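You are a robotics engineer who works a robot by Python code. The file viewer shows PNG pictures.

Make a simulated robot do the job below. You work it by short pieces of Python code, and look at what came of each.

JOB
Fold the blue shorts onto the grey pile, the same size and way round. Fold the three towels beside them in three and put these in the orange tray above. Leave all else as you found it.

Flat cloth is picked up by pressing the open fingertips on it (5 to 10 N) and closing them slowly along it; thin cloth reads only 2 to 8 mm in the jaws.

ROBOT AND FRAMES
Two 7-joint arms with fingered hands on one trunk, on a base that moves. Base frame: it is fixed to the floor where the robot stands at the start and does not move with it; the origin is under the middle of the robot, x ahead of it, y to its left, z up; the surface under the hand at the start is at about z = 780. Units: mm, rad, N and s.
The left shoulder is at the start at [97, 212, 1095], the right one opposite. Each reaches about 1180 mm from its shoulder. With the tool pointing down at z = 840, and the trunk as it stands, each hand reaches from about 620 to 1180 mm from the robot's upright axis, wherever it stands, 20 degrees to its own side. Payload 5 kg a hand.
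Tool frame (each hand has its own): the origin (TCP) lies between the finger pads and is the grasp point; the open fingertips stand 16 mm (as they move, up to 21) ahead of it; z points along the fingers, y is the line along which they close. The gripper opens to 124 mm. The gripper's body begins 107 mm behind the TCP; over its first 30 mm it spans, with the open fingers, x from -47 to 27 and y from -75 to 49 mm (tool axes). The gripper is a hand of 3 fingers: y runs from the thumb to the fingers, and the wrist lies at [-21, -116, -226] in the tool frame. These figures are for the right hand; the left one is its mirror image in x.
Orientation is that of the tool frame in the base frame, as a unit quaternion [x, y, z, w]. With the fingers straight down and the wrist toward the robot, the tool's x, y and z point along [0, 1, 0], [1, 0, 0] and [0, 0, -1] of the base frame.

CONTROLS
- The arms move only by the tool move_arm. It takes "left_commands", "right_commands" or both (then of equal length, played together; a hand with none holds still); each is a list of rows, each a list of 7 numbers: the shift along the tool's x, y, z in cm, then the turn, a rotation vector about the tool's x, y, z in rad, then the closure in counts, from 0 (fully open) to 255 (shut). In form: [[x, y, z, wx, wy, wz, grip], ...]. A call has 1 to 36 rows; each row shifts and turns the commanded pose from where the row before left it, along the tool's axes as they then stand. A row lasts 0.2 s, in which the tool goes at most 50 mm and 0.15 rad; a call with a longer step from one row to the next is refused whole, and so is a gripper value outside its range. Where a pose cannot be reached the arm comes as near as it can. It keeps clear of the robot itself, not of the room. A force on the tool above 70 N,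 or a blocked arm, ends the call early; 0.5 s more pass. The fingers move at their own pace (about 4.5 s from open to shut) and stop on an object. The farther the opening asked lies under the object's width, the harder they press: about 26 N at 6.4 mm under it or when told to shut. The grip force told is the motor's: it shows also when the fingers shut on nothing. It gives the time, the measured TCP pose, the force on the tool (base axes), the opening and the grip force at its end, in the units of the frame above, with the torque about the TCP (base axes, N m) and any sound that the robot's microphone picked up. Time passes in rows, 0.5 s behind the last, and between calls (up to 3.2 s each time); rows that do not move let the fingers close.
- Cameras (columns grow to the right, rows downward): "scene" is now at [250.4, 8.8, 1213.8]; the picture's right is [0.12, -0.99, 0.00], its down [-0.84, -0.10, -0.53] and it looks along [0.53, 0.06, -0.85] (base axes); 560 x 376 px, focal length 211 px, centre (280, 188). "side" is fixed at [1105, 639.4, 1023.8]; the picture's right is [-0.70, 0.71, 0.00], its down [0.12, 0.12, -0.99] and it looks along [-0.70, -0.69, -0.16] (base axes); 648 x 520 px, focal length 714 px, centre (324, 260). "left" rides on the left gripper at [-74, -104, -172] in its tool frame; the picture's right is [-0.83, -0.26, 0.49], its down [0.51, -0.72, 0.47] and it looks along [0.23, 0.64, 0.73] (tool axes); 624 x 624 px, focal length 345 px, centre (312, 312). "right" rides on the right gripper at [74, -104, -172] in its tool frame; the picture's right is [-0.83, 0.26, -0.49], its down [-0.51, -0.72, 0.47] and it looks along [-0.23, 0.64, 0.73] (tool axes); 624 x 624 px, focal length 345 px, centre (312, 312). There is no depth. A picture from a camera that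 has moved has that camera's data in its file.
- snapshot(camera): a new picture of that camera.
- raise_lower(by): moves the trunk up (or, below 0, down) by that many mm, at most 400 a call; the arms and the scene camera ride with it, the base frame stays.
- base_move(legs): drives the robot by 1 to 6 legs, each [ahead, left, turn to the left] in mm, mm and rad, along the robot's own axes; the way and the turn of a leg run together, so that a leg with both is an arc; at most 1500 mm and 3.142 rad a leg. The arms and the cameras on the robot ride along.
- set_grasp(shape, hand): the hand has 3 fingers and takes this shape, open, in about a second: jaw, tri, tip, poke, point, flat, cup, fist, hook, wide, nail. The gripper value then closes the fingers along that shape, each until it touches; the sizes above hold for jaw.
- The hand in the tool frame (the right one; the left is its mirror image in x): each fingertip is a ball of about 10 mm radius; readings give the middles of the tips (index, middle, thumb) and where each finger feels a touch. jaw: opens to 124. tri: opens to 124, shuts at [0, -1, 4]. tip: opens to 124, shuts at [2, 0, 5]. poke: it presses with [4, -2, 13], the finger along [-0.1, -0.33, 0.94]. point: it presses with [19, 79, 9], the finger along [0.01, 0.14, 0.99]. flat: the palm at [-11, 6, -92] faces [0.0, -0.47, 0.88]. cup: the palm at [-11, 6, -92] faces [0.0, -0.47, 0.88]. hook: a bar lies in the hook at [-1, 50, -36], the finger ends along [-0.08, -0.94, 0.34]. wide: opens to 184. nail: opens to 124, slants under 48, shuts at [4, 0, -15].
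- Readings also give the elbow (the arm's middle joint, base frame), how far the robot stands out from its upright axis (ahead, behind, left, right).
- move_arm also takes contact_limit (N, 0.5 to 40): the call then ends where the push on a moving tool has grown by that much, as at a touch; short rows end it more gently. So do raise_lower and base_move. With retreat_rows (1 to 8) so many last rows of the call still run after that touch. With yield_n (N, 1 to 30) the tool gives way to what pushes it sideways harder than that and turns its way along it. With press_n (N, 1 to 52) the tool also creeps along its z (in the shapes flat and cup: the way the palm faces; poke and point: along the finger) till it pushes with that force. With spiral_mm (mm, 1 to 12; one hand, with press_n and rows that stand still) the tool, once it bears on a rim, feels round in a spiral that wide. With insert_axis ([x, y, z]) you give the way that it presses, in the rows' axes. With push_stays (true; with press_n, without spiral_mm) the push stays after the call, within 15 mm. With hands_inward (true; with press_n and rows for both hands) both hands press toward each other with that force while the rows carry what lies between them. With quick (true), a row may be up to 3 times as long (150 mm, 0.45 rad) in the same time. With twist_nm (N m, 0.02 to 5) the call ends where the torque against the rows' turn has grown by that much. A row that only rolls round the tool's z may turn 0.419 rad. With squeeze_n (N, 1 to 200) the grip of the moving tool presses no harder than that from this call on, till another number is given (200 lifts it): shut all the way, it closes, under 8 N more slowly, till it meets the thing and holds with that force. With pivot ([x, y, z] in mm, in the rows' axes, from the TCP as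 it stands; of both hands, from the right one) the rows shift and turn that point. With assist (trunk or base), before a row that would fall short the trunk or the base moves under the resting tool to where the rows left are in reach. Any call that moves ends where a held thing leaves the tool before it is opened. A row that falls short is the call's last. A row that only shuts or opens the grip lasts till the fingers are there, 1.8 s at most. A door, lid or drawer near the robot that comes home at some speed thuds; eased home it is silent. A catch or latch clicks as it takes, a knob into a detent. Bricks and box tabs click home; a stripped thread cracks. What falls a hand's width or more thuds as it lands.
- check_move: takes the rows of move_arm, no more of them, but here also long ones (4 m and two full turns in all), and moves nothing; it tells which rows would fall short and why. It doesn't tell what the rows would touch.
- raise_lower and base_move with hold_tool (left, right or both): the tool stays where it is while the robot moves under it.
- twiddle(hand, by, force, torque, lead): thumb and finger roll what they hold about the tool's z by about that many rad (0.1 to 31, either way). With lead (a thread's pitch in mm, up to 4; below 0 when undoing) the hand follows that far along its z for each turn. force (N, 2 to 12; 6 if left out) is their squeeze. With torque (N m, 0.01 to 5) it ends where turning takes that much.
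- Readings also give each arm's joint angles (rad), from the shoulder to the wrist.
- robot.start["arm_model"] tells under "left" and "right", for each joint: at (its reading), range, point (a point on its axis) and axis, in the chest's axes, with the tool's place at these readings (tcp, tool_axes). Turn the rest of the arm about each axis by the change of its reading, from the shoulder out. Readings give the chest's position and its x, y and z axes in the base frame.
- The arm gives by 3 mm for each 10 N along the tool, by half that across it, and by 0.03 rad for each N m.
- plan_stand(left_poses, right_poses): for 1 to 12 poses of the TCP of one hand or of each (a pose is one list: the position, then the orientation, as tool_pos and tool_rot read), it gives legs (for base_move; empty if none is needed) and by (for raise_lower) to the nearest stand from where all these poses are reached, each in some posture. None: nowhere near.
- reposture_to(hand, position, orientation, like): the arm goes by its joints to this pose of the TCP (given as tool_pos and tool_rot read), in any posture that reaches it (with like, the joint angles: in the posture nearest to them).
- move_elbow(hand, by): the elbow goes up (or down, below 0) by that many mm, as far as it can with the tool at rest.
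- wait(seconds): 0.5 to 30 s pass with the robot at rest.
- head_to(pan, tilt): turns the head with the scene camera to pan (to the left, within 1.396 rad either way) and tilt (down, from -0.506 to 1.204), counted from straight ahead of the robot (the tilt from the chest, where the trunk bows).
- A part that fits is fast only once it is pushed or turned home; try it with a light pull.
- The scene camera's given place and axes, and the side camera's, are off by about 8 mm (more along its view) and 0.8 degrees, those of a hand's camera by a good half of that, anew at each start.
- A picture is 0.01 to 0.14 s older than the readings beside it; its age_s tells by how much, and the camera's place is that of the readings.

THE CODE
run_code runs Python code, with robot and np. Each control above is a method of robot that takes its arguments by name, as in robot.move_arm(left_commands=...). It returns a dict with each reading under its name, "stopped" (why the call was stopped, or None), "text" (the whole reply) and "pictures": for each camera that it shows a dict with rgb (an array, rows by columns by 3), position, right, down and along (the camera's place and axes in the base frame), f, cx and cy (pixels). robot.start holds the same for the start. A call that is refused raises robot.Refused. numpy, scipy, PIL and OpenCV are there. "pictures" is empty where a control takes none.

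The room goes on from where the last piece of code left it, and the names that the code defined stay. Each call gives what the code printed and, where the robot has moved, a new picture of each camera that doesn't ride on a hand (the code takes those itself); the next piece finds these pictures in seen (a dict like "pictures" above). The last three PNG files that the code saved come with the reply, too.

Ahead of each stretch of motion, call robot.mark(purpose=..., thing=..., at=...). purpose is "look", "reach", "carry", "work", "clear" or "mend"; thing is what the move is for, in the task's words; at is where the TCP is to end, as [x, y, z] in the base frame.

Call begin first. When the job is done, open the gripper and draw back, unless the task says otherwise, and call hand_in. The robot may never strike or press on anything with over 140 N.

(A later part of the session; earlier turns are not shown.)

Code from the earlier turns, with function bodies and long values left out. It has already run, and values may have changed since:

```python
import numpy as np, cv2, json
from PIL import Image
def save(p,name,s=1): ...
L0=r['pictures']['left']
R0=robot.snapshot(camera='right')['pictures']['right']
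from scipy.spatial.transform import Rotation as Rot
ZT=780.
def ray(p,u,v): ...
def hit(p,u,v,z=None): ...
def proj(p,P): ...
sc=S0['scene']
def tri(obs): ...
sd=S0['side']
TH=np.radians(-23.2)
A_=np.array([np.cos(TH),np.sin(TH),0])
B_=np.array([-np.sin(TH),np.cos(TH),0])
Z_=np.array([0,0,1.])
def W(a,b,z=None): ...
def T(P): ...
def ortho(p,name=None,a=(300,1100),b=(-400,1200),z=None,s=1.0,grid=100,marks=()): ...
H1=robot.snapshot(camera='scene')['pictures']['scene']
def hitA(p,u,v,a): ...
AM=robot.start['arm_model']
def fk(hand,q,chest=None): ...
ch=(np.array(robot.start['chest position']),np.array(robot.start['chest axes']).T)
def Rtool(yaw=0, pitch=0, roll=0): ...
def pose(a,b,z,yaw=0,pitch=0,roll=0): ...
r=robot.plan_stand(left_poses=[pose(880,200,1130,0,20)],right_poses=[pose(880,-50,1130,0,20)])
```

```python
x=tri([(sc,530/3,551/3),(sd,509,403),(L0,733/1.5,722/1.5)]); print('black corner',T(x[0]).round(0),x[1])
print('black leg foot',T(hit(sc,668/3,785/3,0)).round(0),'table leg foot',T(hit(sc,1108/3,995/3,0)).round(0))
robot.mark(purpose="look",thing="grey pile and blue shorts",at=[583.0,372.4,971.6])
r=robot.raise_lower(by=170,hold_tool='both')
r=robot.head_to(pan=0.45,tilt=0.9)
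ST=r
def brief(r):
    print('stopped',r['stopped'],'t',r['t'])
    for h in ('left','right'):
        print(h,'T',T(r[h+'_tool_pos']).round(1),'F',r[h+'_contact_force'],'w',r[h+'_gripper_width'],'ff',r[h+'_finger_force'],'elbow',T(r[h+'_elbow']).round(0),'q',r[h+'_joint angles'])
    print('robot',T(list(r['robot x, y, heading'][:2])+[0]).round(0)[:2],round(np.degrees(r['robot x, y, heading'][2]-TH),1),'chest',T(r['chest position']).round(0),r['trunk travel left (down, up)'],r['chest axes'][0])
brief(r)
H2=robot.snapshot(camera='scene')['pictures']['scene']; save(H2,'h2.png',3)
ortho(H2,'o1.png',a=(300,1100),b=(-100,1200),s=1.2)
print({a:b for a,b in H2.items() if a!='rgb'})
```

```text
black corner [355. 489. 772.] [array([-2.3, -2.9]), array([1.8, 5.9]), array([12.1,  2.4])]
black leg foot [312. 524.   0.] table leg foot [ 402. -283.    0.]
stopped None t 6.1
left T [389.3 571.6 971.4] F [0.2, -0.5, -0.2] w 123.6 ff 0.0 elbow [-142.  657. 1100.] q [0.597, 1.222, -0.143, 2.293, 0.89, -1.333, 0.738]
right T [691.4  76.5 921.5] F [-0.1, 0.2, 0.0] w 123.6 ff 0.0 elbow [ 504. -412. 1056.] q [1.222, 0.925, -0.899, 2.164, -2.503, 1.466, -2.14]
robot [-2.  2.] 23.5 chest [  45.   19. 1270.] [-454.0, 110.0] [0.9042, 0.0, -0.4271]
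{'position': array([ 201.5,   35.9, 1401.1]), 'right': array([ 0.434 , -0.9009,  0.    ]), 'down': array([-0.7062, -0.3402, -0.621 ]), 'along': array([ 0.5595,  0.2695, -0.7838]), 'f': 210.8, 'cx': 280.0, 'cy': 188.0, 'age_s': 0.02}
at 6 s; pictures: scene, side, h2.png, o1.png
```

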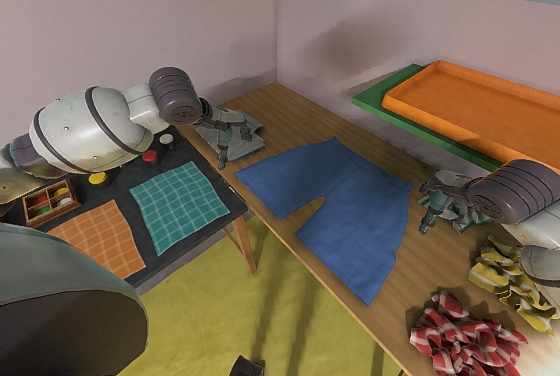

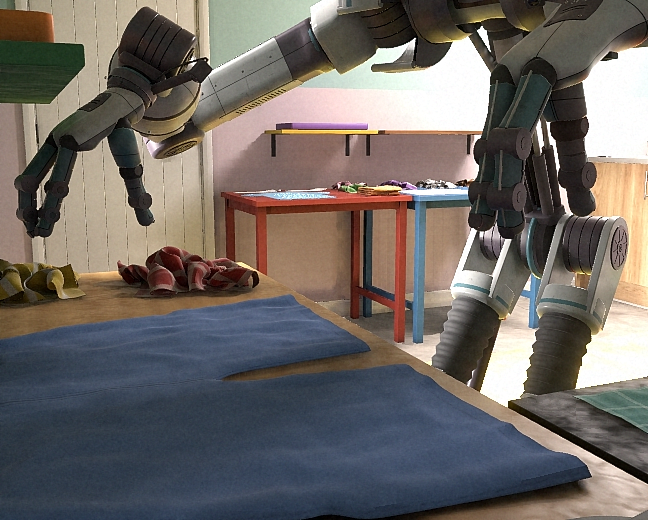

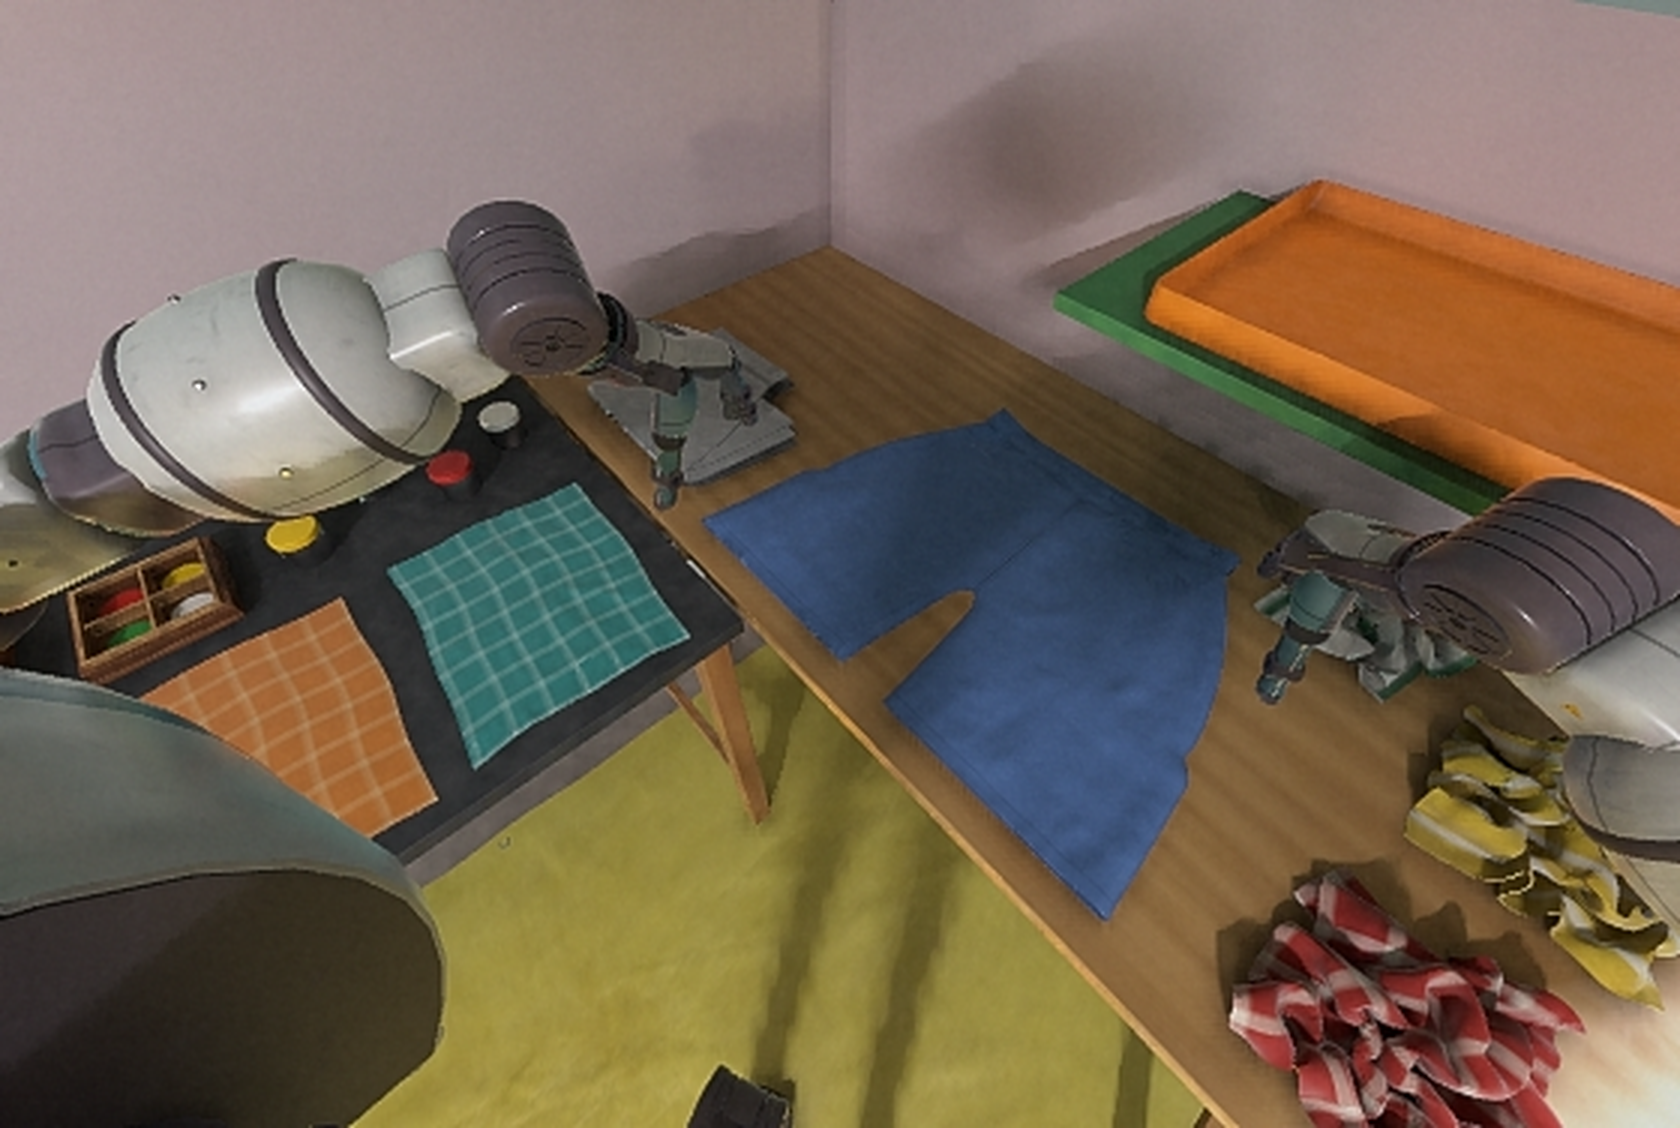

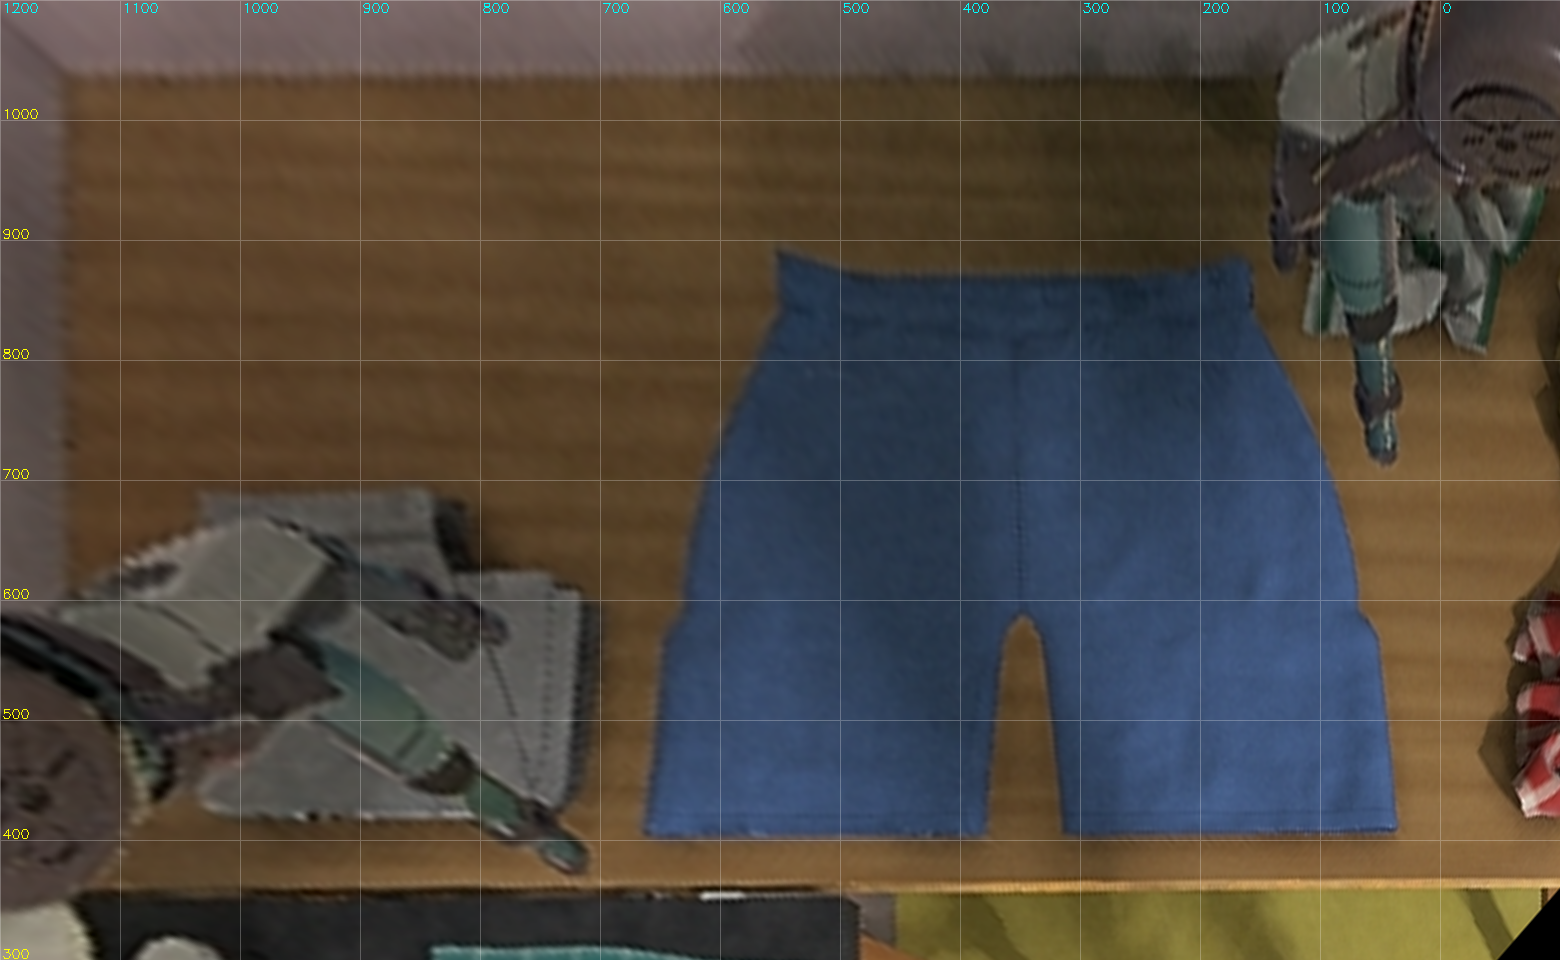

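```python
from scipy.spatial.transform import Slerp
from scipy.interpolate import PchipInterpolator
GR={'left':0,'right':0}
def cnt(w): return float(np.clip(round(255*(1-w/124.)),0,255))
def cur(h,st=None):
    st=st or ST
    return np.array(st[h+'_tool_pos'],float),Rot.from_quat(st[h+'_tool_rot']).as_matrix()
def K(a,b,z,yaw=0,pitch=0,roll=0,g=None): return (W(a,b,z),Rtool(yaw,pitch,roll),g)
def torows(P0,R0,seq):
    rows=[]
    for P,R,g in seq:
        rows.append([*map(float,R0.T@(P-P0)/10),*map(float,Rot.from_matrix(R0.T@R).as_rotvec()),float(g)]); P0,R0=P,R
    return rows
def plan(keys,step=40.,rstep=0.13,ease=True,starts=None):
    # keys: {hand:[K,...]} equal length lists; smooth common timing
    hs=list(keys); n=len(keys[hs[0]]); ks={}
    for h in hs:
        P,R=starts[h] if starts else cur(h); l=[(P,R,GR[h])]
        for k in keys[h]: l.append((k[0],k[1],l[-1][2] if k[2] is None else k[2]))
        ks[h]=l
    d=[max(max(np.linalg.norm(ks[h][i+1][0]-ks[h][i][0])/step,Rot.from_matrix(ks[h][i][1].T@ks[h][i+1][1]).magnitude()/rstep) for h in hs)+1e-3 for i in range(n)]
    s=np.r_[0,np.cumsum(d)]
    N=max(1,int(np.ceil(s[-1])))+(2 if ease else 0)
    while True:
        w=np.ones(N)
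        if ease and N>=4: w[0]=w[-1]=0.4; w[1]=w[-2]=0.75
        ss=np.minimum(np.cumsum(w)/w.sum()*s[-1],s[-1])
        out={};seqs={};ok=True
        for h in hs:
            Pp=PchipInterpolator(s,np.array([k[0] for k in ks[h]]))(ss)
            Rr=Slerp(s,Rot.from_matrix(np.array([k[1] for k in ks[h]])))(ss).as_matrix()
            G=np.round(np.interp(ss,s,[k[2] for k in ks[h]]))
            seqs[h]=list(zip(Pp,Rr,G)); out[h]=torows(ks[h][0][0],ks[h][0][1],seqs[h])
            a=np.array(out[h])
            if np.linalg.norm(a[:,:3],axis=1).max()>4.9 or np.linalg.norm(a[:,3:6],axis=1).max()>0.148: ok=False
        if ok: return out,seqs
        N+=1
def chk(keys,shift=(0,0,0)):
    # test keys as if base were shifted by (da,db,dheading deg)
    c=np.array(list(ST['robot x, y, heading'][:2])+[0]); Rz=Rot.from_euler('z',-np.radians(shift[2])).as_matrix(); d=shift[0]*A_+shift[1]*B_
    kw={}
    for h in keys:
        P,R=cur(h); kw[h+'_commands']=torows(P,R,[(c+Rz@(k[0]-c-d),Rz@k[1],GR[h]) for k in keys[h]])
    r=robot.check_move(**kw); return r['text']
def go(keys,step=40.,rstep=0.13,ease=True,tail=0,**kw):
    global ST
    rows,seqs=plan(keys,step,rstep,ease)
    for h in rows: rows[h]+= [[0,0,0,0,0,0,rows[h][-1][6]]]*tail
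    n=len(next(iter(rows.values())))
    parts=int(np.ceil(n/36)); m=int(np.ceil(n/parts))
    for i in range(0,n,m):
        ST=robot.move_arm(**{h+'_commands':rows[h][i:i+m] for h in rows},**kw)
        for h in rows: GR[h]=rows[h][i:i+m][-1][6]
        if ST['stopped']: print('STOPPED',ST['stopped']); break
    for h in rows:
        e=np.linalg.norm(cur(h)[0]-seqs[h][-1][0]); er=Rot.from_matrix(cur(h)[1].T@seqs[h][-1][1]).magnitude()
        if e>4 or er>0.03: print('off',h,round(e,1),round(er,3))
    return ST
fold={'left':[K(432,638,900,-90),K(432,638,795,-90),K(432,560,920,-90),K(432,346,980,-90),K(432,130,900,-90),K(432,50,810,-90)],
      'right':[K(680,520,900,0),K(855,532,795,0),K(855,490,860,0,30),K(855,350,890,0,35),K(855,220,850,0,35),K(855,170,815,0,35)]}
for sh in [(0,150,0),(30,150,0),(30,170,-10)]: print(sh,chk(fold,sh))
carry={'left':[K(600,310,900,0),K(600,310,795,0),K(600,310,1100,0),K(690,1000,1100,0),K(430,1000,840,0)],
       'right':[K(600,100,900,0),K(600,100,795,0),K(600,100,1100,0),K(690,790,1100,0),K(430,790,840,0)]}
for sh in [(0,150,0),(30,150,0),(30,170,10)]: print(sh,chk(carry,sh))
```

```text
(0, 150, 0) right hand would fall short: row 5, 6 (row 5: joint 3, 5 at its end (1 is at the shoulder); short by 47.0 mm and 0.017 rad; another posture of the arm reaches the last pose; with assist the robot looks for a place from which the rows are in reach)
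left fingertips at the last pose, as now bent (base frame): [[322.0, -324.0, 806.0], [345.0, -333.0, 805.0], [387.0, -196.0, 808.0]]
right fingertips at the last pose, as now bent (base frame): [[853.0, -334.0, 853.0], [844.0, -357.0, 852.0], [741.0, -295.0, 772.0]]
(30, 150, 0) right hand would fall short: row 5, 6 (row 5: joint 3, 5 at its end (1 is at the shoulder); short by 47.0 mm and 0.017 rad; another posture of the arm reaches the last pose; with assist the robot looks for a place from which the rows are in reach)
left fingertips at the last pose, as now bent (base frame): [[295.0, -312.0, 806.0], [317.0, -322.0, 805.0], [359.0, -184.0, 808.0]]
right fingertips at the last pose, as now bent (base frame): [[825.0, -322.0, 853.0], [817.0, -346.0, 852.0], [713.0, -284.0, 772.0]]
(30, 170, -10) right hand would fall short: row 5, 6 (row 5: joint 3, 5 at its end (1 is at the shoulder); short by 29.0 mm and 0.017 rad; another posture of the arm reaches the last pose; with assist the robot looks for a place from which the rows are in reach)
left fingertips at the last pose, as now bent (base frame): [[340.0, -275.0, 806.0], [364.0, -281.0, 805.0], [381.0, -138.0, 808.0]]
right fingertips at the last pose, as now bent (base frame): [[865.0, -193.0, 853.0], [860.0, -218.0, 853.0], [748.0, -175.0, 773.0]]
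(0, 150, 0) every row is in reach
left fingertips at the last pose, as now bent (base frame): [[792.0, 576.0, 836.0], [801.0, 599.0, 835.0], [664.0, 641.0, 838.0]]
right fingertips at the last pose, as now bent (base frame): [[717.0, 399.0, 838.0], [708.0, 376.0, 837.0], [582.0, 447.0, 840.0]]
(30, 150, 0) right hand would fall short: row 1, 3, 4, 5 (row 1: joint 4 at its end (1 is at the shoulder); short by 4.0 mm and 0.0 rad; no clear posture reaches the last pose from here; it does with the base 71.0 mm ahead and 71.0 to the left; it does with the tool turned by [0.105, -0.244, 0.0] rad about the base axes; with assist the robot looks for a place from which the rows are in reach)
left fingertips at the last pose, as now bent (base frame): [[764.0, 588.0, 836.0], [774.0, 611.0, 835.0], [636.0, 653.0, 838.0]]
right fingertips at the last pose, as now bent (base frame): [[689.0, 411.0, 838.0], [680.0, 388.0, 837.0], [554.0, 459.0, 840.0]]
(30, 170, 10) right hand would fall short: row 1, 2, 3, 4 (row 1: joint 4 at its end (1 is at the shoulder); short by 77.0 mm and 0.157 rad; the last pose is in reach with the trunk moved by -100.0 mm; with assist the robot looks for a place from which the rows are in reach)
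left fingertips at the last pose, as now bent (base frame): [[843.0, 430.0, 836.0], [857.0, 451.0, 835.0], [728.0, 515.0, 838.0]]
right fingertips at the last pose, as now bent (base frame): [[739.0, 268.0, 838.0], [726.0, 247.0, 837.0], [614.0, 339.0, 840.0]]
at 6 s; pictures: scene, side
```

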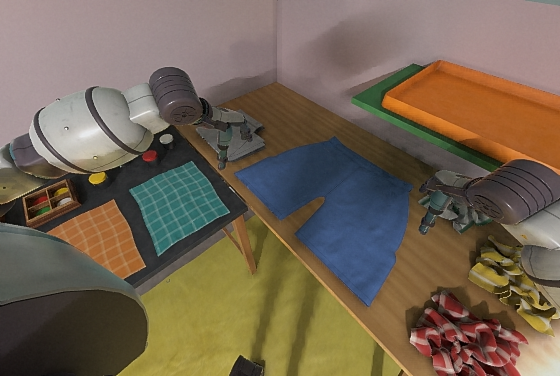

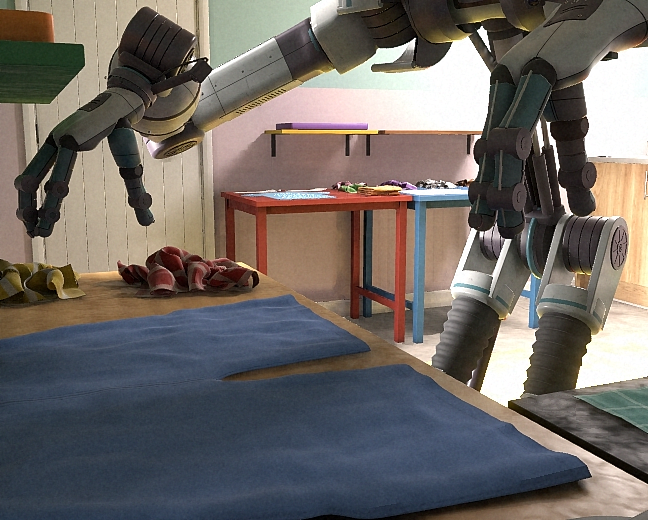

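```python
from scipy.optimize import least_squares
def chest(st=None,shift=(0,0,0),dz=0):
    st=st or ST
    c=np.array(st['chest position']); C=np.array(st['chest axes']).T
    o=np.array(list(st['robot x, y, heading'][:2])+[0]); Rz=Rot.from_euler('z',np.radians(shift[2])).as_matrix()
    return (o+Rz@(c-o)+shift[0]*A_+shift[1]*B_+dz*Z_,Rz@C)
def ik(h,P,R,q0,ch,wq=0.02,elz=None):
    rg=np.array(AM[h]['range']); q0=np.clip(q0,rg[:,0]+1e-3,rg[:,1]-1e-3)
    def f(q):
        p,M,pts=fk(h,q,ch)
        e=[(p-P)/100,Rot.from_matrix(R.T@M).as_rotvec()*3,wq*(q-q0)]
        if elz is not None: e.append([(pts[3][2]-elz)/1000])
        return np.concatenate(e)
    s=least_squares(f,q0,bounds=(rg[:,0],rg[:,1])); p,M,pts=fk(h,s.x,ch)
    return s.x,np.linalg.norm(p-P),Rot.from_matrix(R.T@M).magnitude(),pts
SHELF=(np.array([719,-225,1082.]),np.array([1040,408,1099.])); TRAY=(np.array([738,-165,1099.]),np.array([1035,330,1136.]))
def dbox(p,bx): return np.linalg.norm(np.maximum(np.maximum(bx[0]-p,p-bx[1]),0))
def handpts(h,P,R):
    sx=1 if h=='right' else -1
    L=[([-21,-116,-226],62),([-21,-80,-180],45),([-5,-20,-130],38),([-5,35,-100],30),([-5,60,-50],25),([74,-104,-172],25),([0,-55,-95],28)]
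    return [(T(P+R@np.array([sx*c[0],c[1],c[2]])),r) for c,r in L]
def clear(h,P,R,pts=None):
    L=handpts(h,P,R)
    if pts is not None:
        for t,r in ((0,60),(0.25,60),(0.5,68),(0.7,68),(0.85,45)): L.append((T(pts[3]*(1-t)+pts[5]*t),r))
    return round(min(min(dbox(p,SHELF),dbox(p,TRAY))-r for p,r in L)),round(min(p[2]-r-ZT for p,r in L))
def sim(h,keys,q,ch,elz=None):
    for k in keys:
        q,e,er,pts=ik(h,k[0],k[1],np.array(q),ch,elz=elz)
        print(h,T(k[0]).round(0),'err',round(e,1),round(er,3),'q',q.round(2),'elbow',T(pts[3]).round(0),'clear shelf,table',clear(h,k[0],k[1],pts))
    return q
qr=np.array(ST['right_joint angles']); qf=qr.copy(); qf[4]+=np.pi; qf[5]*=-1; qf[6]+=np.pi
print(qf,fk('right',qf,chest())[0].round(0),fk('right',qr,chest())[0].round(0))
sim('right',fold['right'],qf,chest(shift=(0,150,0)))
sim('left',fold['left'],ST['left_joint angles'],chest(shift=(0,150,0)))
sim('right',carry['right'],qf,chest(shift=(0,150,0)))
sim('left',carry['left'],ST['left_joint angles'],chest(shift=(0,150,0)))
```

```text
[ 1.222       0.925      -0.899       2.164       0.63859265 -1.466
  1.00159265] [ 666. -202.  921.] [ 666. -202.  921.]
right [680. 520. 900.] err 0.0 0.0 q [ 1.42  0.22 -1.1   1.64  0.31 -1.83  1.39] elbow [ 543.   72. 1009.] clear shelf,table (93, 145)
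right [855. 532. 795.] err 0.0 0.0 q [ 1.47  0.14 -1.1   1.06  0.32 -1.36  1.23] elbow [ 543.  114. 1028.] clear shelf,table (3, 40)
right [855. 490. 860.] err 0.0 0.0 q [ 1.41  0.3  -1.24  1.42 -0.18 -1.45  1.49] elbow [ 547.   36. 1006.] clear shelf,table (66, 107)
right [855. 350. 890.] err 0.0 0.0 q [ 1.35  0.59 -1.23  1.74 -0.22 -1.46  1.51] elbow [ 547. -106. 1015.] clear shelf,table (51, 128)
right [855. 220. 850.] err 0.0 0.0 q [ 1.25  0.84 -1.23  1.86 -0.24 -1.35  1.61] elbow [ 512. -224. 1031.] clear shelf,table (82, 88)
right [855. 170. 815.] err 0.0 0.0 q [ 1.19  0.92 -1.24  1.86 -0.29 -1.27  1.68] elbow [ 493. -260. 1036.] clear shelf,table (107, 53)
left [432. 638. 900.] err 0.0 0.0 q [ 0.95  0.76 -0.34  1.81  1.6  -1.87 -1.28] elbow [ 39. 745. 968.] clear shelf,table (323, 128)
left [432. 638. 795.] err 0.0 0.0 q [ 0.86  0.73 -0.39  1.72  1.49 -1.76 -1.43] elbow [ 18. 726. 941.] clear shelf,table (361, 40)
left [432. 560. 920.] err 0.0 0.0 q [ 0.97  0.71 -0.39  1.95  1.6  -1.84 -1.1 ] elbow [ 57. 732. 955.] clear shelf,table (282, 115)
left [432. 346. 980.] err 0.0 0.0 q [ 1.08  0.43 -0.59  2.19  1.48 -1.83 -0.64] elbow [170. 651. 923.] clear shelf,table (228, 83)
left [432. 130. 900.] err 0.0 0.0 q [ 1.    0.14 -0.93  2.13  1.09 -1.71 -0.5 ] elbow [213. 515. 869.] clear shelf,table (205, 29)
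left [432.  50. 810.] err 0.0 0.0 q [ 0.92  0.08 -1.09  1.98  0.91 -1.55 -0.56] elbow [193. 469. 844.] clear shelf,table (208, 4)
right [600. 100. 900.] err 0.0 0.0 q [ 1.01  1.17 -0.87  2.46  0.52 -1.63  1.48] elbow [ 437. -361. 1096.] clear shelf,table (87, 145)
right [600. 100. 795.] err 0.0 0.0 q [ 0.88  1.13 -0.97  2.34  0.31 -1.49  1.53] elbow [ 418. -358. 1060.] clear shelf,table (172, 40)
right [ 600.  100. 1100.] err 0.0 0.0 q [ 1.38  1.13 -0.66  2.5   0.98 -1.95  1.41] elbow [ 494. -328. 1151.] clear shelf,table (53, 311)
right [ 690.  790. 1100.] err 0.1 0.0 q [ 1.95 -0.4  -1.15  0.62  0.54 -1.61  1.29] elbow [ 453.  349. 1250.] clear shelf,table (234, 345)
right [430. 790. 840.] err 0.3 0.001 q [ 1.6  -0.4  -1.55  1.07  0.53 -1.74  1.83] elbow [ 417.  338. 1090.] clear shelf,table (242, 85)
left [600. 310. 900.] err 0.0 0.0 q [ 1.09  0.31 -0.89  2.09  0.37 -1.66  0.68] elbow [207. 598. 906.] clear shelf,table (87, 66)
left [600. 310. 795.] err 0.0 0.0 q [ 0.98  0.35 -0.96  1.99  0.27 -1.46  0.68] elbow [159. 596. 878.] clear shelf,table (172, 38)
left [ 600.  310. 1100.] err 0.0 0.0 q [ 1.38  0.18 -0.74  2.12  0.6  -2.    0.71] elbow [ 320.  587. 1003.] clear shelf,table (53, 163)
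left [ 690. 1000. 1100.] err 0.1 0.0 q [ 1.73  0.58 -0.38  0.73  0.94 -1.43 -0.58] elbow [ 246.  761. 1182.] clear shelf,table (524, 342)
left [ 430. 1000.  840.] err 0.0 0.0 q [ 0.81  0.79  0.11  1.37  1.08 -1.34 -0.62] elbow [-18. 747. 963.] clear shelf,table (629, 85)
at 6 s; pictures: none, as the robot has not moved
```

```python
o,d=ray(sd,143,7); c=np.array([549,-222,1147.]); t=(c-o)@d/(d@d); print('housing top',(o+t*d).round(0), 'center px',proj(sd,c)[0])
fold={'right':[K(432,638,900,90),K(432,638,795,90),K(432,560,920,90),K(432,346,980,90,10),K(432,130,900,90,20),K(432,50,810,90,20)],
      'left':[K(860,530,900,-90),K(860,530,795,-90),K(860,490,860,-90,15,0),K(860,350,885,-90,28,0),K(860,220,845,-90,28,0),K(860,170,815,-90,20,0)]}
for sh in [(0,150,-23.5),(0,150,-10)]:
    print(sh)
    sim('right',fold['right'],qf,chest(shift=sh))
    sim('left',fold['left'],ST['left_joint angles'],chest(shift=sh))
    print(chk(fold,sh))
```

```text
housing top [ 572. -225. 1199.] center px [160.64134751  48.64235183]
(0, 150, -23.5)
right [432. 638. 900.] err 0.0 0.0 q [ 1.4  -0.27 -1.34  1.53  0.9  -1.24  0.04] elbow [ 440.   95. 1008.] clear shelf,table (202, 145)
right [432. 638. 795.] err 0.0 0.0 q [ 1.3  -0.24 -1.42  1.43  0.85 -1.1  -0.03] elbow [414.  84. 967.] clear shelf,table (220, 40)
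right [432. 560. 920.] err 0.0 0.0 q [ 1.41 -0.12 -1.31  1.74  0.94 -1.31  0.08] elbow [ 458.   26. 1000.] clear shelf,table (196, 160)
right [432. 346. 980.] err 0.0 0.0 q [ 1.32  0.35 -1.09  2.23  1.11 -1.26  0.02] elbow [ 428. -201.  980.] clear shelf,table (206, 140)
right [432. 130. 900.] err 0.0 0.0 q [ 0.94  0.94 -0.86  2.33  1.51 -0.89 -0.6 ] elbow [ 231. -433. 1005.] clear shelf,table (204, 162)
right [432.  50. 810.] err 0.0 0.0 q [ 0.75  1.06 -0.81  2.2   1.7  -0.8  -1.  ] elbow [ 164. -469. 1026.] clear shelf,table (222, 72)
left [860. 530. 900.] err 0.1 0.0 q [ 1.46  0.51 -0.38  0.81  1.26 -1.79 -1.53] elbow [ 447.  582. 1068.] clear shelf,table (90, 145)
left [860. 530. 795.] err 0.0 0.0 q [ 1.43  0.47 -0.4   0.64  1.23 -1.66 -1.69] elbow [ 447.  561. 1049.] clear shelf,table (141, 40)
left [860. 490. 860.] err 0.0 0.0 q [ 1.43  0.45 -0.28  0.66  1.39 -1.76 -1.64] elbow [ 450.  560. 1052.] clear shelf,table (108, 119)
left [860. 350. 885.] err 0.0 0.0 q [ 1.33  0.34 -0.19  0.84  1.51 -1.7  -1.48] elbow [ 442.  510. 1002.] clear shelf,table (56, 135)
left [860. 220. 845.] err 0.0 0.0 q [ 1.27  0.2  -0.25  0.89  1.45 -1.56 -1.43] elbow [439. 446. 971.] clear shelf,table (32, 95)
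left [860. 170. 815.] err 0.0 0.0 q [ 1.28  0.15 -0.34  0.9   1.33 -1.49 -1.38] elbow [443. 419. 969.] clear shelf,table (32, 77)
right hand would fall short: row 6 (row 6: joint 3, 5 at its end (1 is at the shoulder); short by 19.0 mm and 0.0 rad; another posture of the arm reaches the last pose; with assist the robot looks for a place from which the rows are in reach)
left fingertips at the last pose, as now bent (base frame): [[852.0, -42.0, 835.0], [877.0, -42.0, 834.0], [861.0, 93.0, 788.0]]
right fingertips at the last pose, as now bent (base frame): [[424.0, -29.0, 831.0], [449.0, -27.0, 831.0], [434.0, -164.0, 784.0]]
(0, 150, -10)
right [432. 638. 900.] err 0.0 0.0 q [ 1.43 -0.03 -1.27  1.67  0.88 -1.25  0.17] elbow [ 495.   98. 1006.] clear shelf,table (177, 145)
right [432. 638. 795.] err 0.0 0.0 q [ 1.32 -0.01 -1.35  1.57  0.8  -1.11  0.11] elbow [468.  83. 964.] clear shelf,table (205, 40)
right [432. 560. 920.] err 0.0 0.0 q [ 1.42  0.12 -1.24  1.87  0.91 -1.31  0.21] elbow [ 512.   29. 1004.] clear shelf,table (161, 164)
right [432. 346. 980.] err 0.0 0.0 q [ 1.3   0.62 -1.04  2.35  1.07 -1.19  0.15] elbow [ 483. -214. 1010.] clear shelf,table (183, 170)
right [432. 130. 900.] err 0.0 0.0 q [ 0.98  1.33 -1.02  2.43  1.57 -0.51 -0.58] elbow [ 305. -466. 1148.] clear shelf,table (204, 162)
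right [432.  50. 810.] err 0.0 0.0 q [ 0.74  1.43 -1.    2.28  2.02 -0.4  -1.24] elbow [ 266. -488. 1176.] clear shelf,table (222, 72)
left [860. 530. 900.] err 0.3 0.001 q [ 1.7   0.15 -0.39  0.38  1.05 -1.73 -1.74] elbow [ 453.  531. 1145.] clear shelf,table (90, 145)
left [860. 530. 795.] err 9.5 0.027 q [ 1.68  0.1  -0.4   0.16  1.03 -1.56 -1.9 ] elbow [ 458.  511. 1138.] clear shelf,table (109, 40)
left [860. 490. 860.] err 8.2 0.023 q [ 1.71  0.11 -0.27  0.16  1.16 -1.68 -1.88] elbow [ 459.  519. 1152.] clear shelf,table (108, 119)
left [860. 350. 885.] err 0.0 0.0 q [ 1.56  0.02 -0.17  0.42  1.28 -1.71 -1.68] elbow [ 450.  475. 1083.] clear shelf,table (55, 135)
left [860. 220. 845.] err 0.0 0.0 q [ 1.46 -0.11 -0.2   0.51  1.24 -1.59 -1.62] elbow [ 442.  408. 1043.] clear shelf,table (10, 95)
left [860. 170. 815.] err 0.0 0.0 q [ 1.45 -0.17 -0.28  0.52  1.15 -1.5  -1.57] elbow [ 442.  377. 1040.] clear shelf,table (11, 77)
left hand would fall short: row 2, 3, 4 (row 2: the arm is stretched; short by 69.0 mm and 0.0 rad; another posture of the arm reaches the last pose; with assist the robot looks for a place from which the rows are in reach)
right hand would fall short: row 5, 6 (row 5: joint 3, 7 at its end (1 is at the shoulder); short by 24.0 mm and 0.017 rad; another posture of the arm reaches the last pose; with assist the robot looks for a place from which the rows are in reach)
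left fingertips at the last pose, as now bent (base frame): [[818.0, -240.0, 835.0], [843.0, -246.0, 834.0], [858.0, -111.0, 788.0]]
right fingertips at the last pose, as now bent (base frame): [[405.0, -127.0, 831.0], [430.0, -132.0, 830.0], [383.0, -261.0, 784.0]]
at 6 s; pictures: scene, side
```

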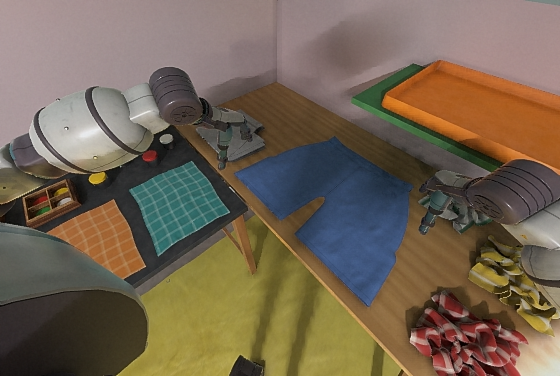

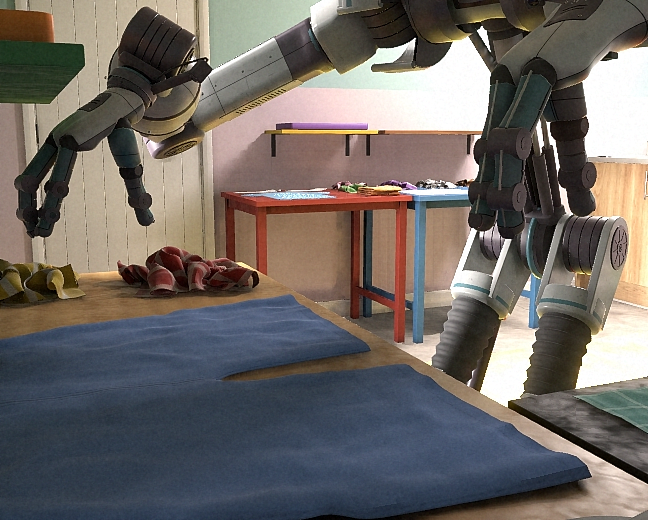

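```python
def base_to(a,b,hd,**kw):
    global ST
    x,y,h=ST['robot x, y, heading']; d=W(a,b,0)[:2]-np.array([x,y]); turn=np.radians(hd)+TH-h
    hm=h+turn/2; k=1 if abs(turn)<1e-3 else (turn/2)/np.sin(turn/2)
    leg=[float(k*(d[0]*np.cos(hm)+d[1]*np.sin(hm))),float(k*(-d[0]*np.sin(hm)+d[1]*np.cos(hm))),float(turn)]
    ST=robot.base_move(legs=[leg],**kw); return ST
def snap(c): return robot.snapshot(camera=c)['pictures'][c]
robot.mark(purpose="reach",thing="blue shorts",at=list(W(585,520,970)))
brief(base_to(25,160,0))
H3=snap('scene'); save(H3,'h.png',3)
L1=snap('left'); save(L1,'l.png',1.5)
```

```text
stopped None t 8.2
left T [608.5 531.7 972.1] F [-0.4, -0.2, -0.2] w 123.6 ff 0.0 elbow [ 154.  819. 1101.] q [0.597, 1.222, -0.143, 2.293, 0.89, -1.333, 0.738]
right T [693.1 -42.4 921.8] F [-0.3, 0.2, 0.0] w 123.6 ff 0.1 elbow [ 330. -417. 1057.] q [1.222, 0.925, -0.899, 2.164, -2.503, 1.466, -2.14]
robot [ 27. 157.] 0.2 chest [  75.  158. 1270.] [-454.0, 110.0] [0.8323, -0.3538, -0.4267]
at 8 s; pictures: scene, side, h.png, l.png
```

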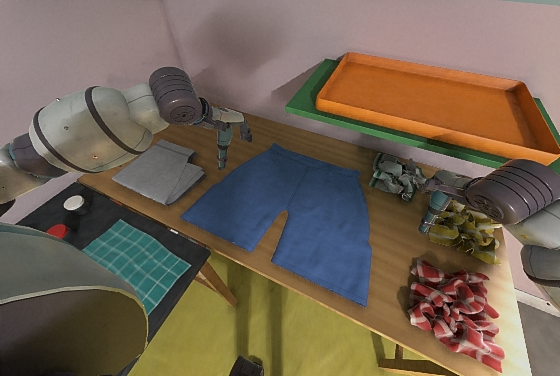

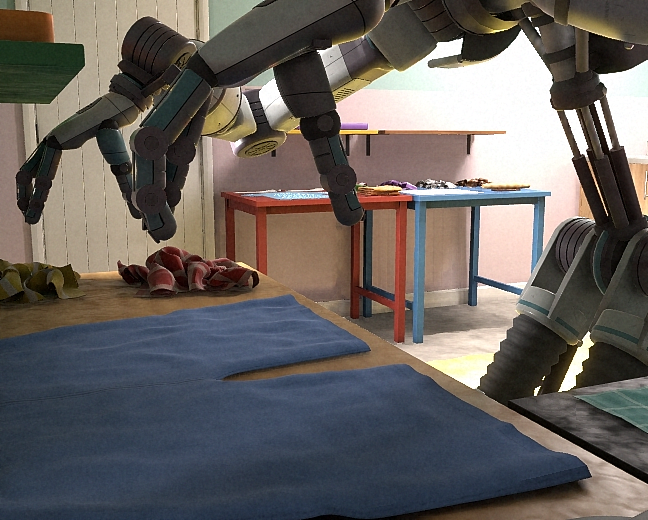

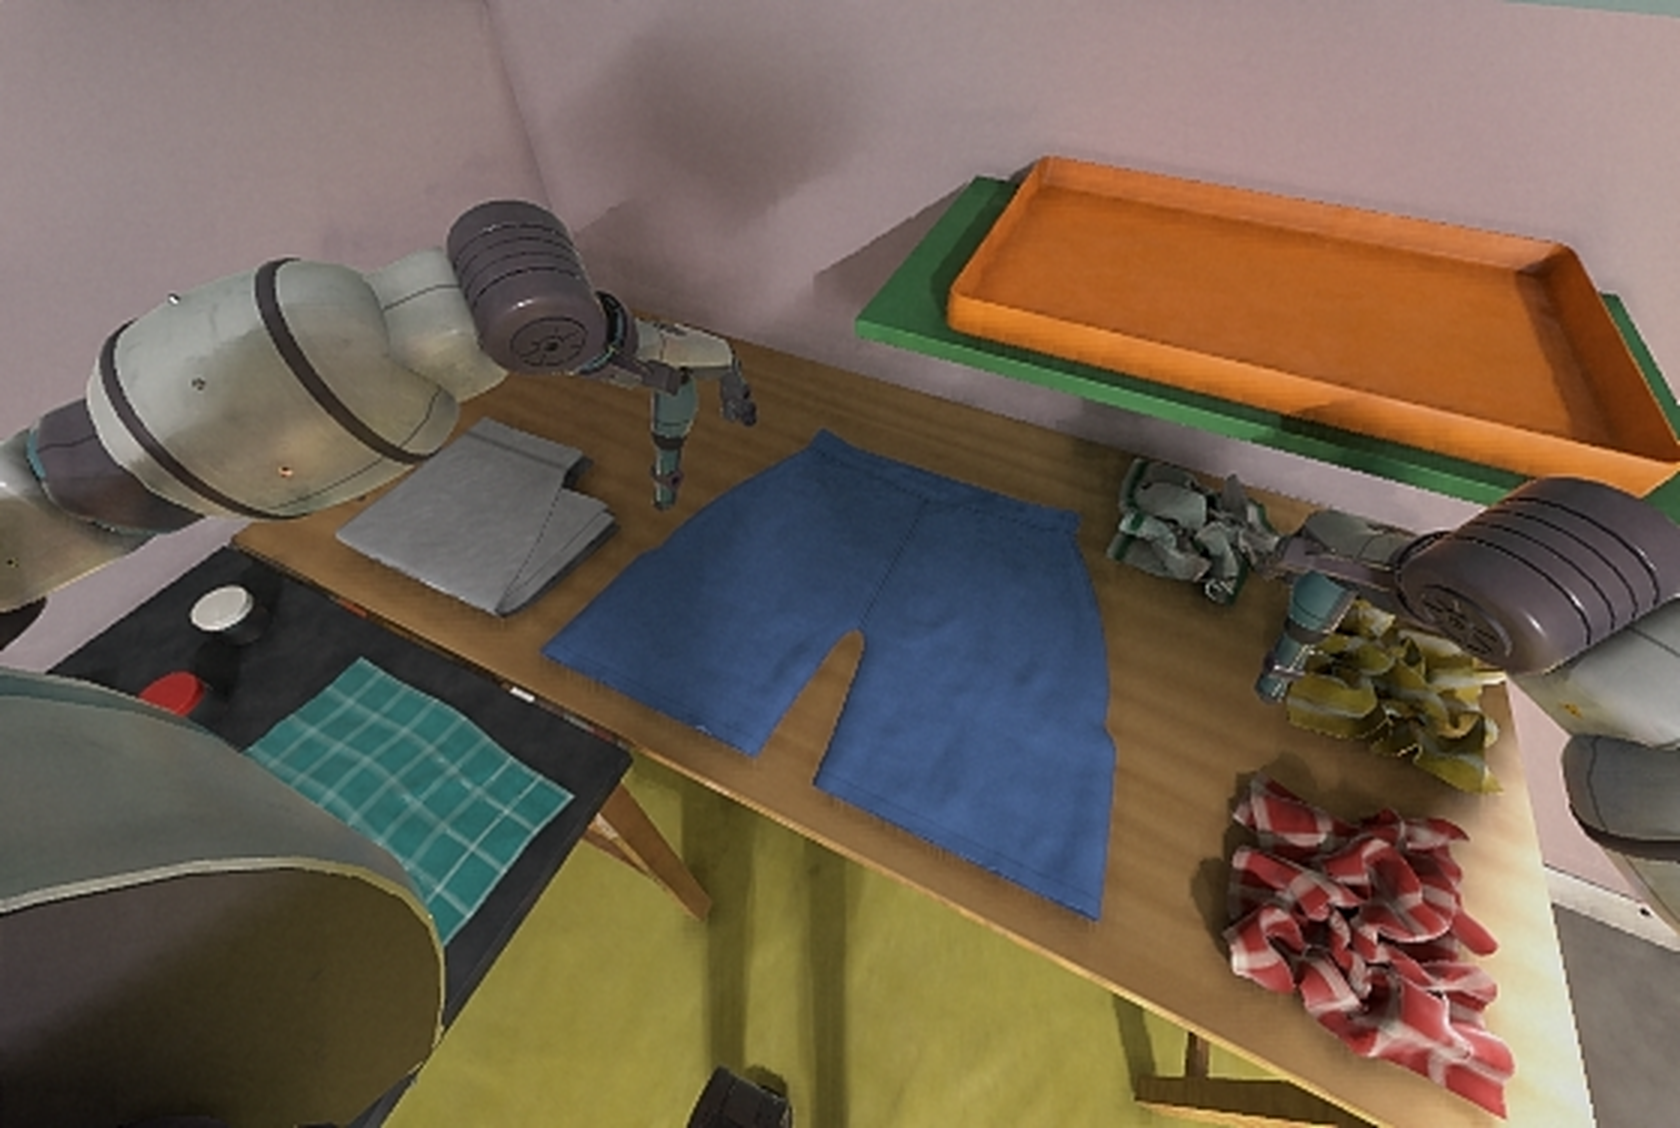

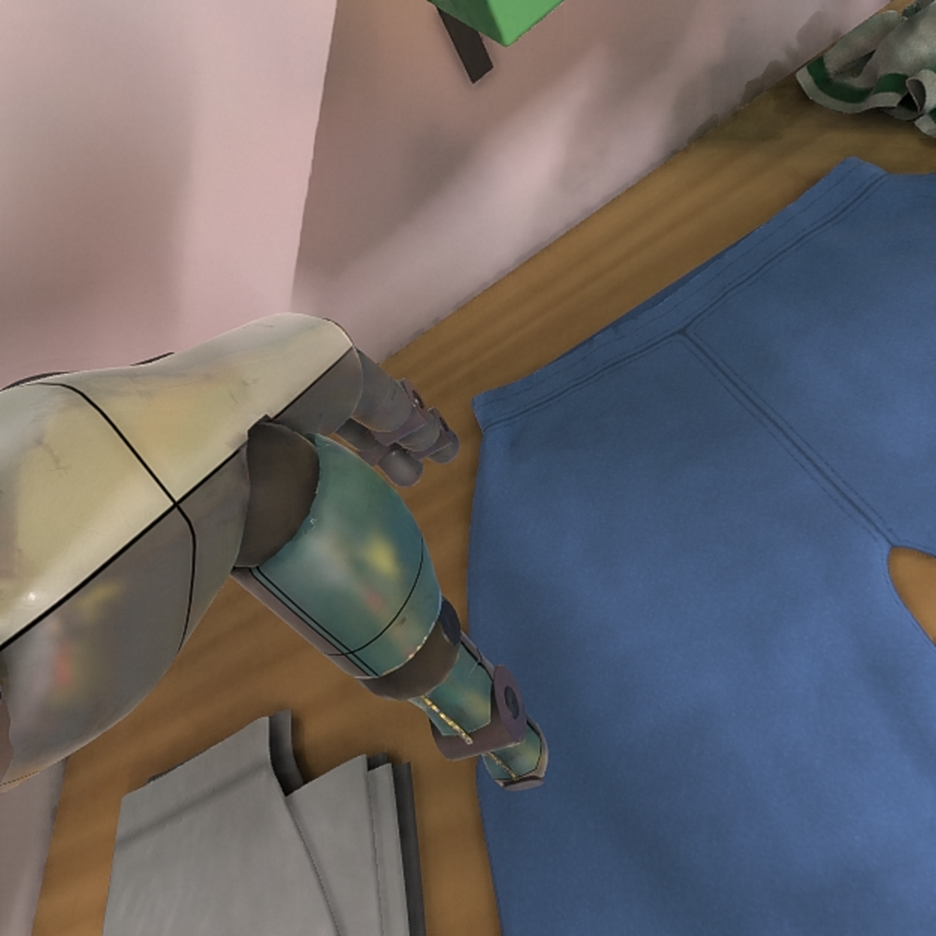

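```python
def TT(obs):
    x,e=tri(obs); return T(x).round(0),[list(k) for k in e]
print('pile waist R',TT([(H3,583/3,450/3),(L1,268/1.5,716/1.5),(sc,515/3,221/3)]))
print('pile waist L',TT([(H3,484/3,417/3),(L1,122/1.5,797/1.5)]))
print('pile hem R',TT([(H3,606/3,502/3),(L1,366/1.5,755/1.5),(sc,533/3,277/3)]))
print('waist L',TT([(H3,823/3,429/3),(L1,472/1.5,400/1.5),(L0,606/1.5,190/1.5),(R0,176/1.5,79/1.5)]))
print('waist R',TT([(H3,1078/3,512/3),(L1,852/1.5,156/1.5),(R0,476/1.5,420/1.5)]))
print('shelf FL bot',TT([(H3,857/3,335/3),(L1,507/1.5,46/1.5),(sd,84,66),(H1,453/3,665/3)]))
ortho(H3,'o1.png',a=(350,1050),b=(-350,1150),s=1.1,z=783)
i1=ortho(H3,None,a=(380,750),b=(650,1100),s=2,z=805,grid=50);i2=ortho(L1,None,a=(380,750),b=(650,1100),s=2,z=805,grid=50)
Image.fromarray(np.hstack([i1,i2])).save('o2.png')
ortho(L1,'o3.png',a=(550,1050),b=(100,700),s=2,z=783,grid=50)
```

```text
pile waist R (array([690., 829., 789.]), [[np.float64(0.2), np.float64(0.5)], [np.float64(-0.4), np.float64(-1.6)], [np.float64(-0.6), np.float64(-0.2)]])
pile waist L (array([ 681., 1007.,  797.]), [[np.float64(-0.1), np.float64(-0.3)], [np.float64(1.0), np.float64(0.3)]])
pile hem R (array([622., 733., 786.]), [[np.float64(0.5), np.float64(0.9)], [np.float64(-2.0), np.float64(-0.6)], [np.float64(-0.3), np.float64(-0.5)]])
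waist L (array([886., 541., 792.]), [[np.float64(0.2), np.float64(-0.6)], [np.float64(-0.1), np.float64(-0.6)], [np.float64(-1.0), np.float64(-1.4)], [np.float64(-2.8), np.float64(3.8)]])
waist R (array([897., 153., 779.]), [[np.float64(2.4), np.float64(-0.1)], [np.float64(-2.6), np.float64(-0.8)], [np.float64(-6.9), np.float64(-0.8)]])
shelf FL bot (array([ 719.,  413., 1077.]), [[np.float64(0.7), np.float64(-2.3)], [np.float64(-0.7), np.float64(-8.1)], [np.float64(2.3), np.float64(6.8)], [np.float64(-1.4), np.float64(1.6)]])
at 8 s; pictures: o1.png, o2.png, o3.png
```

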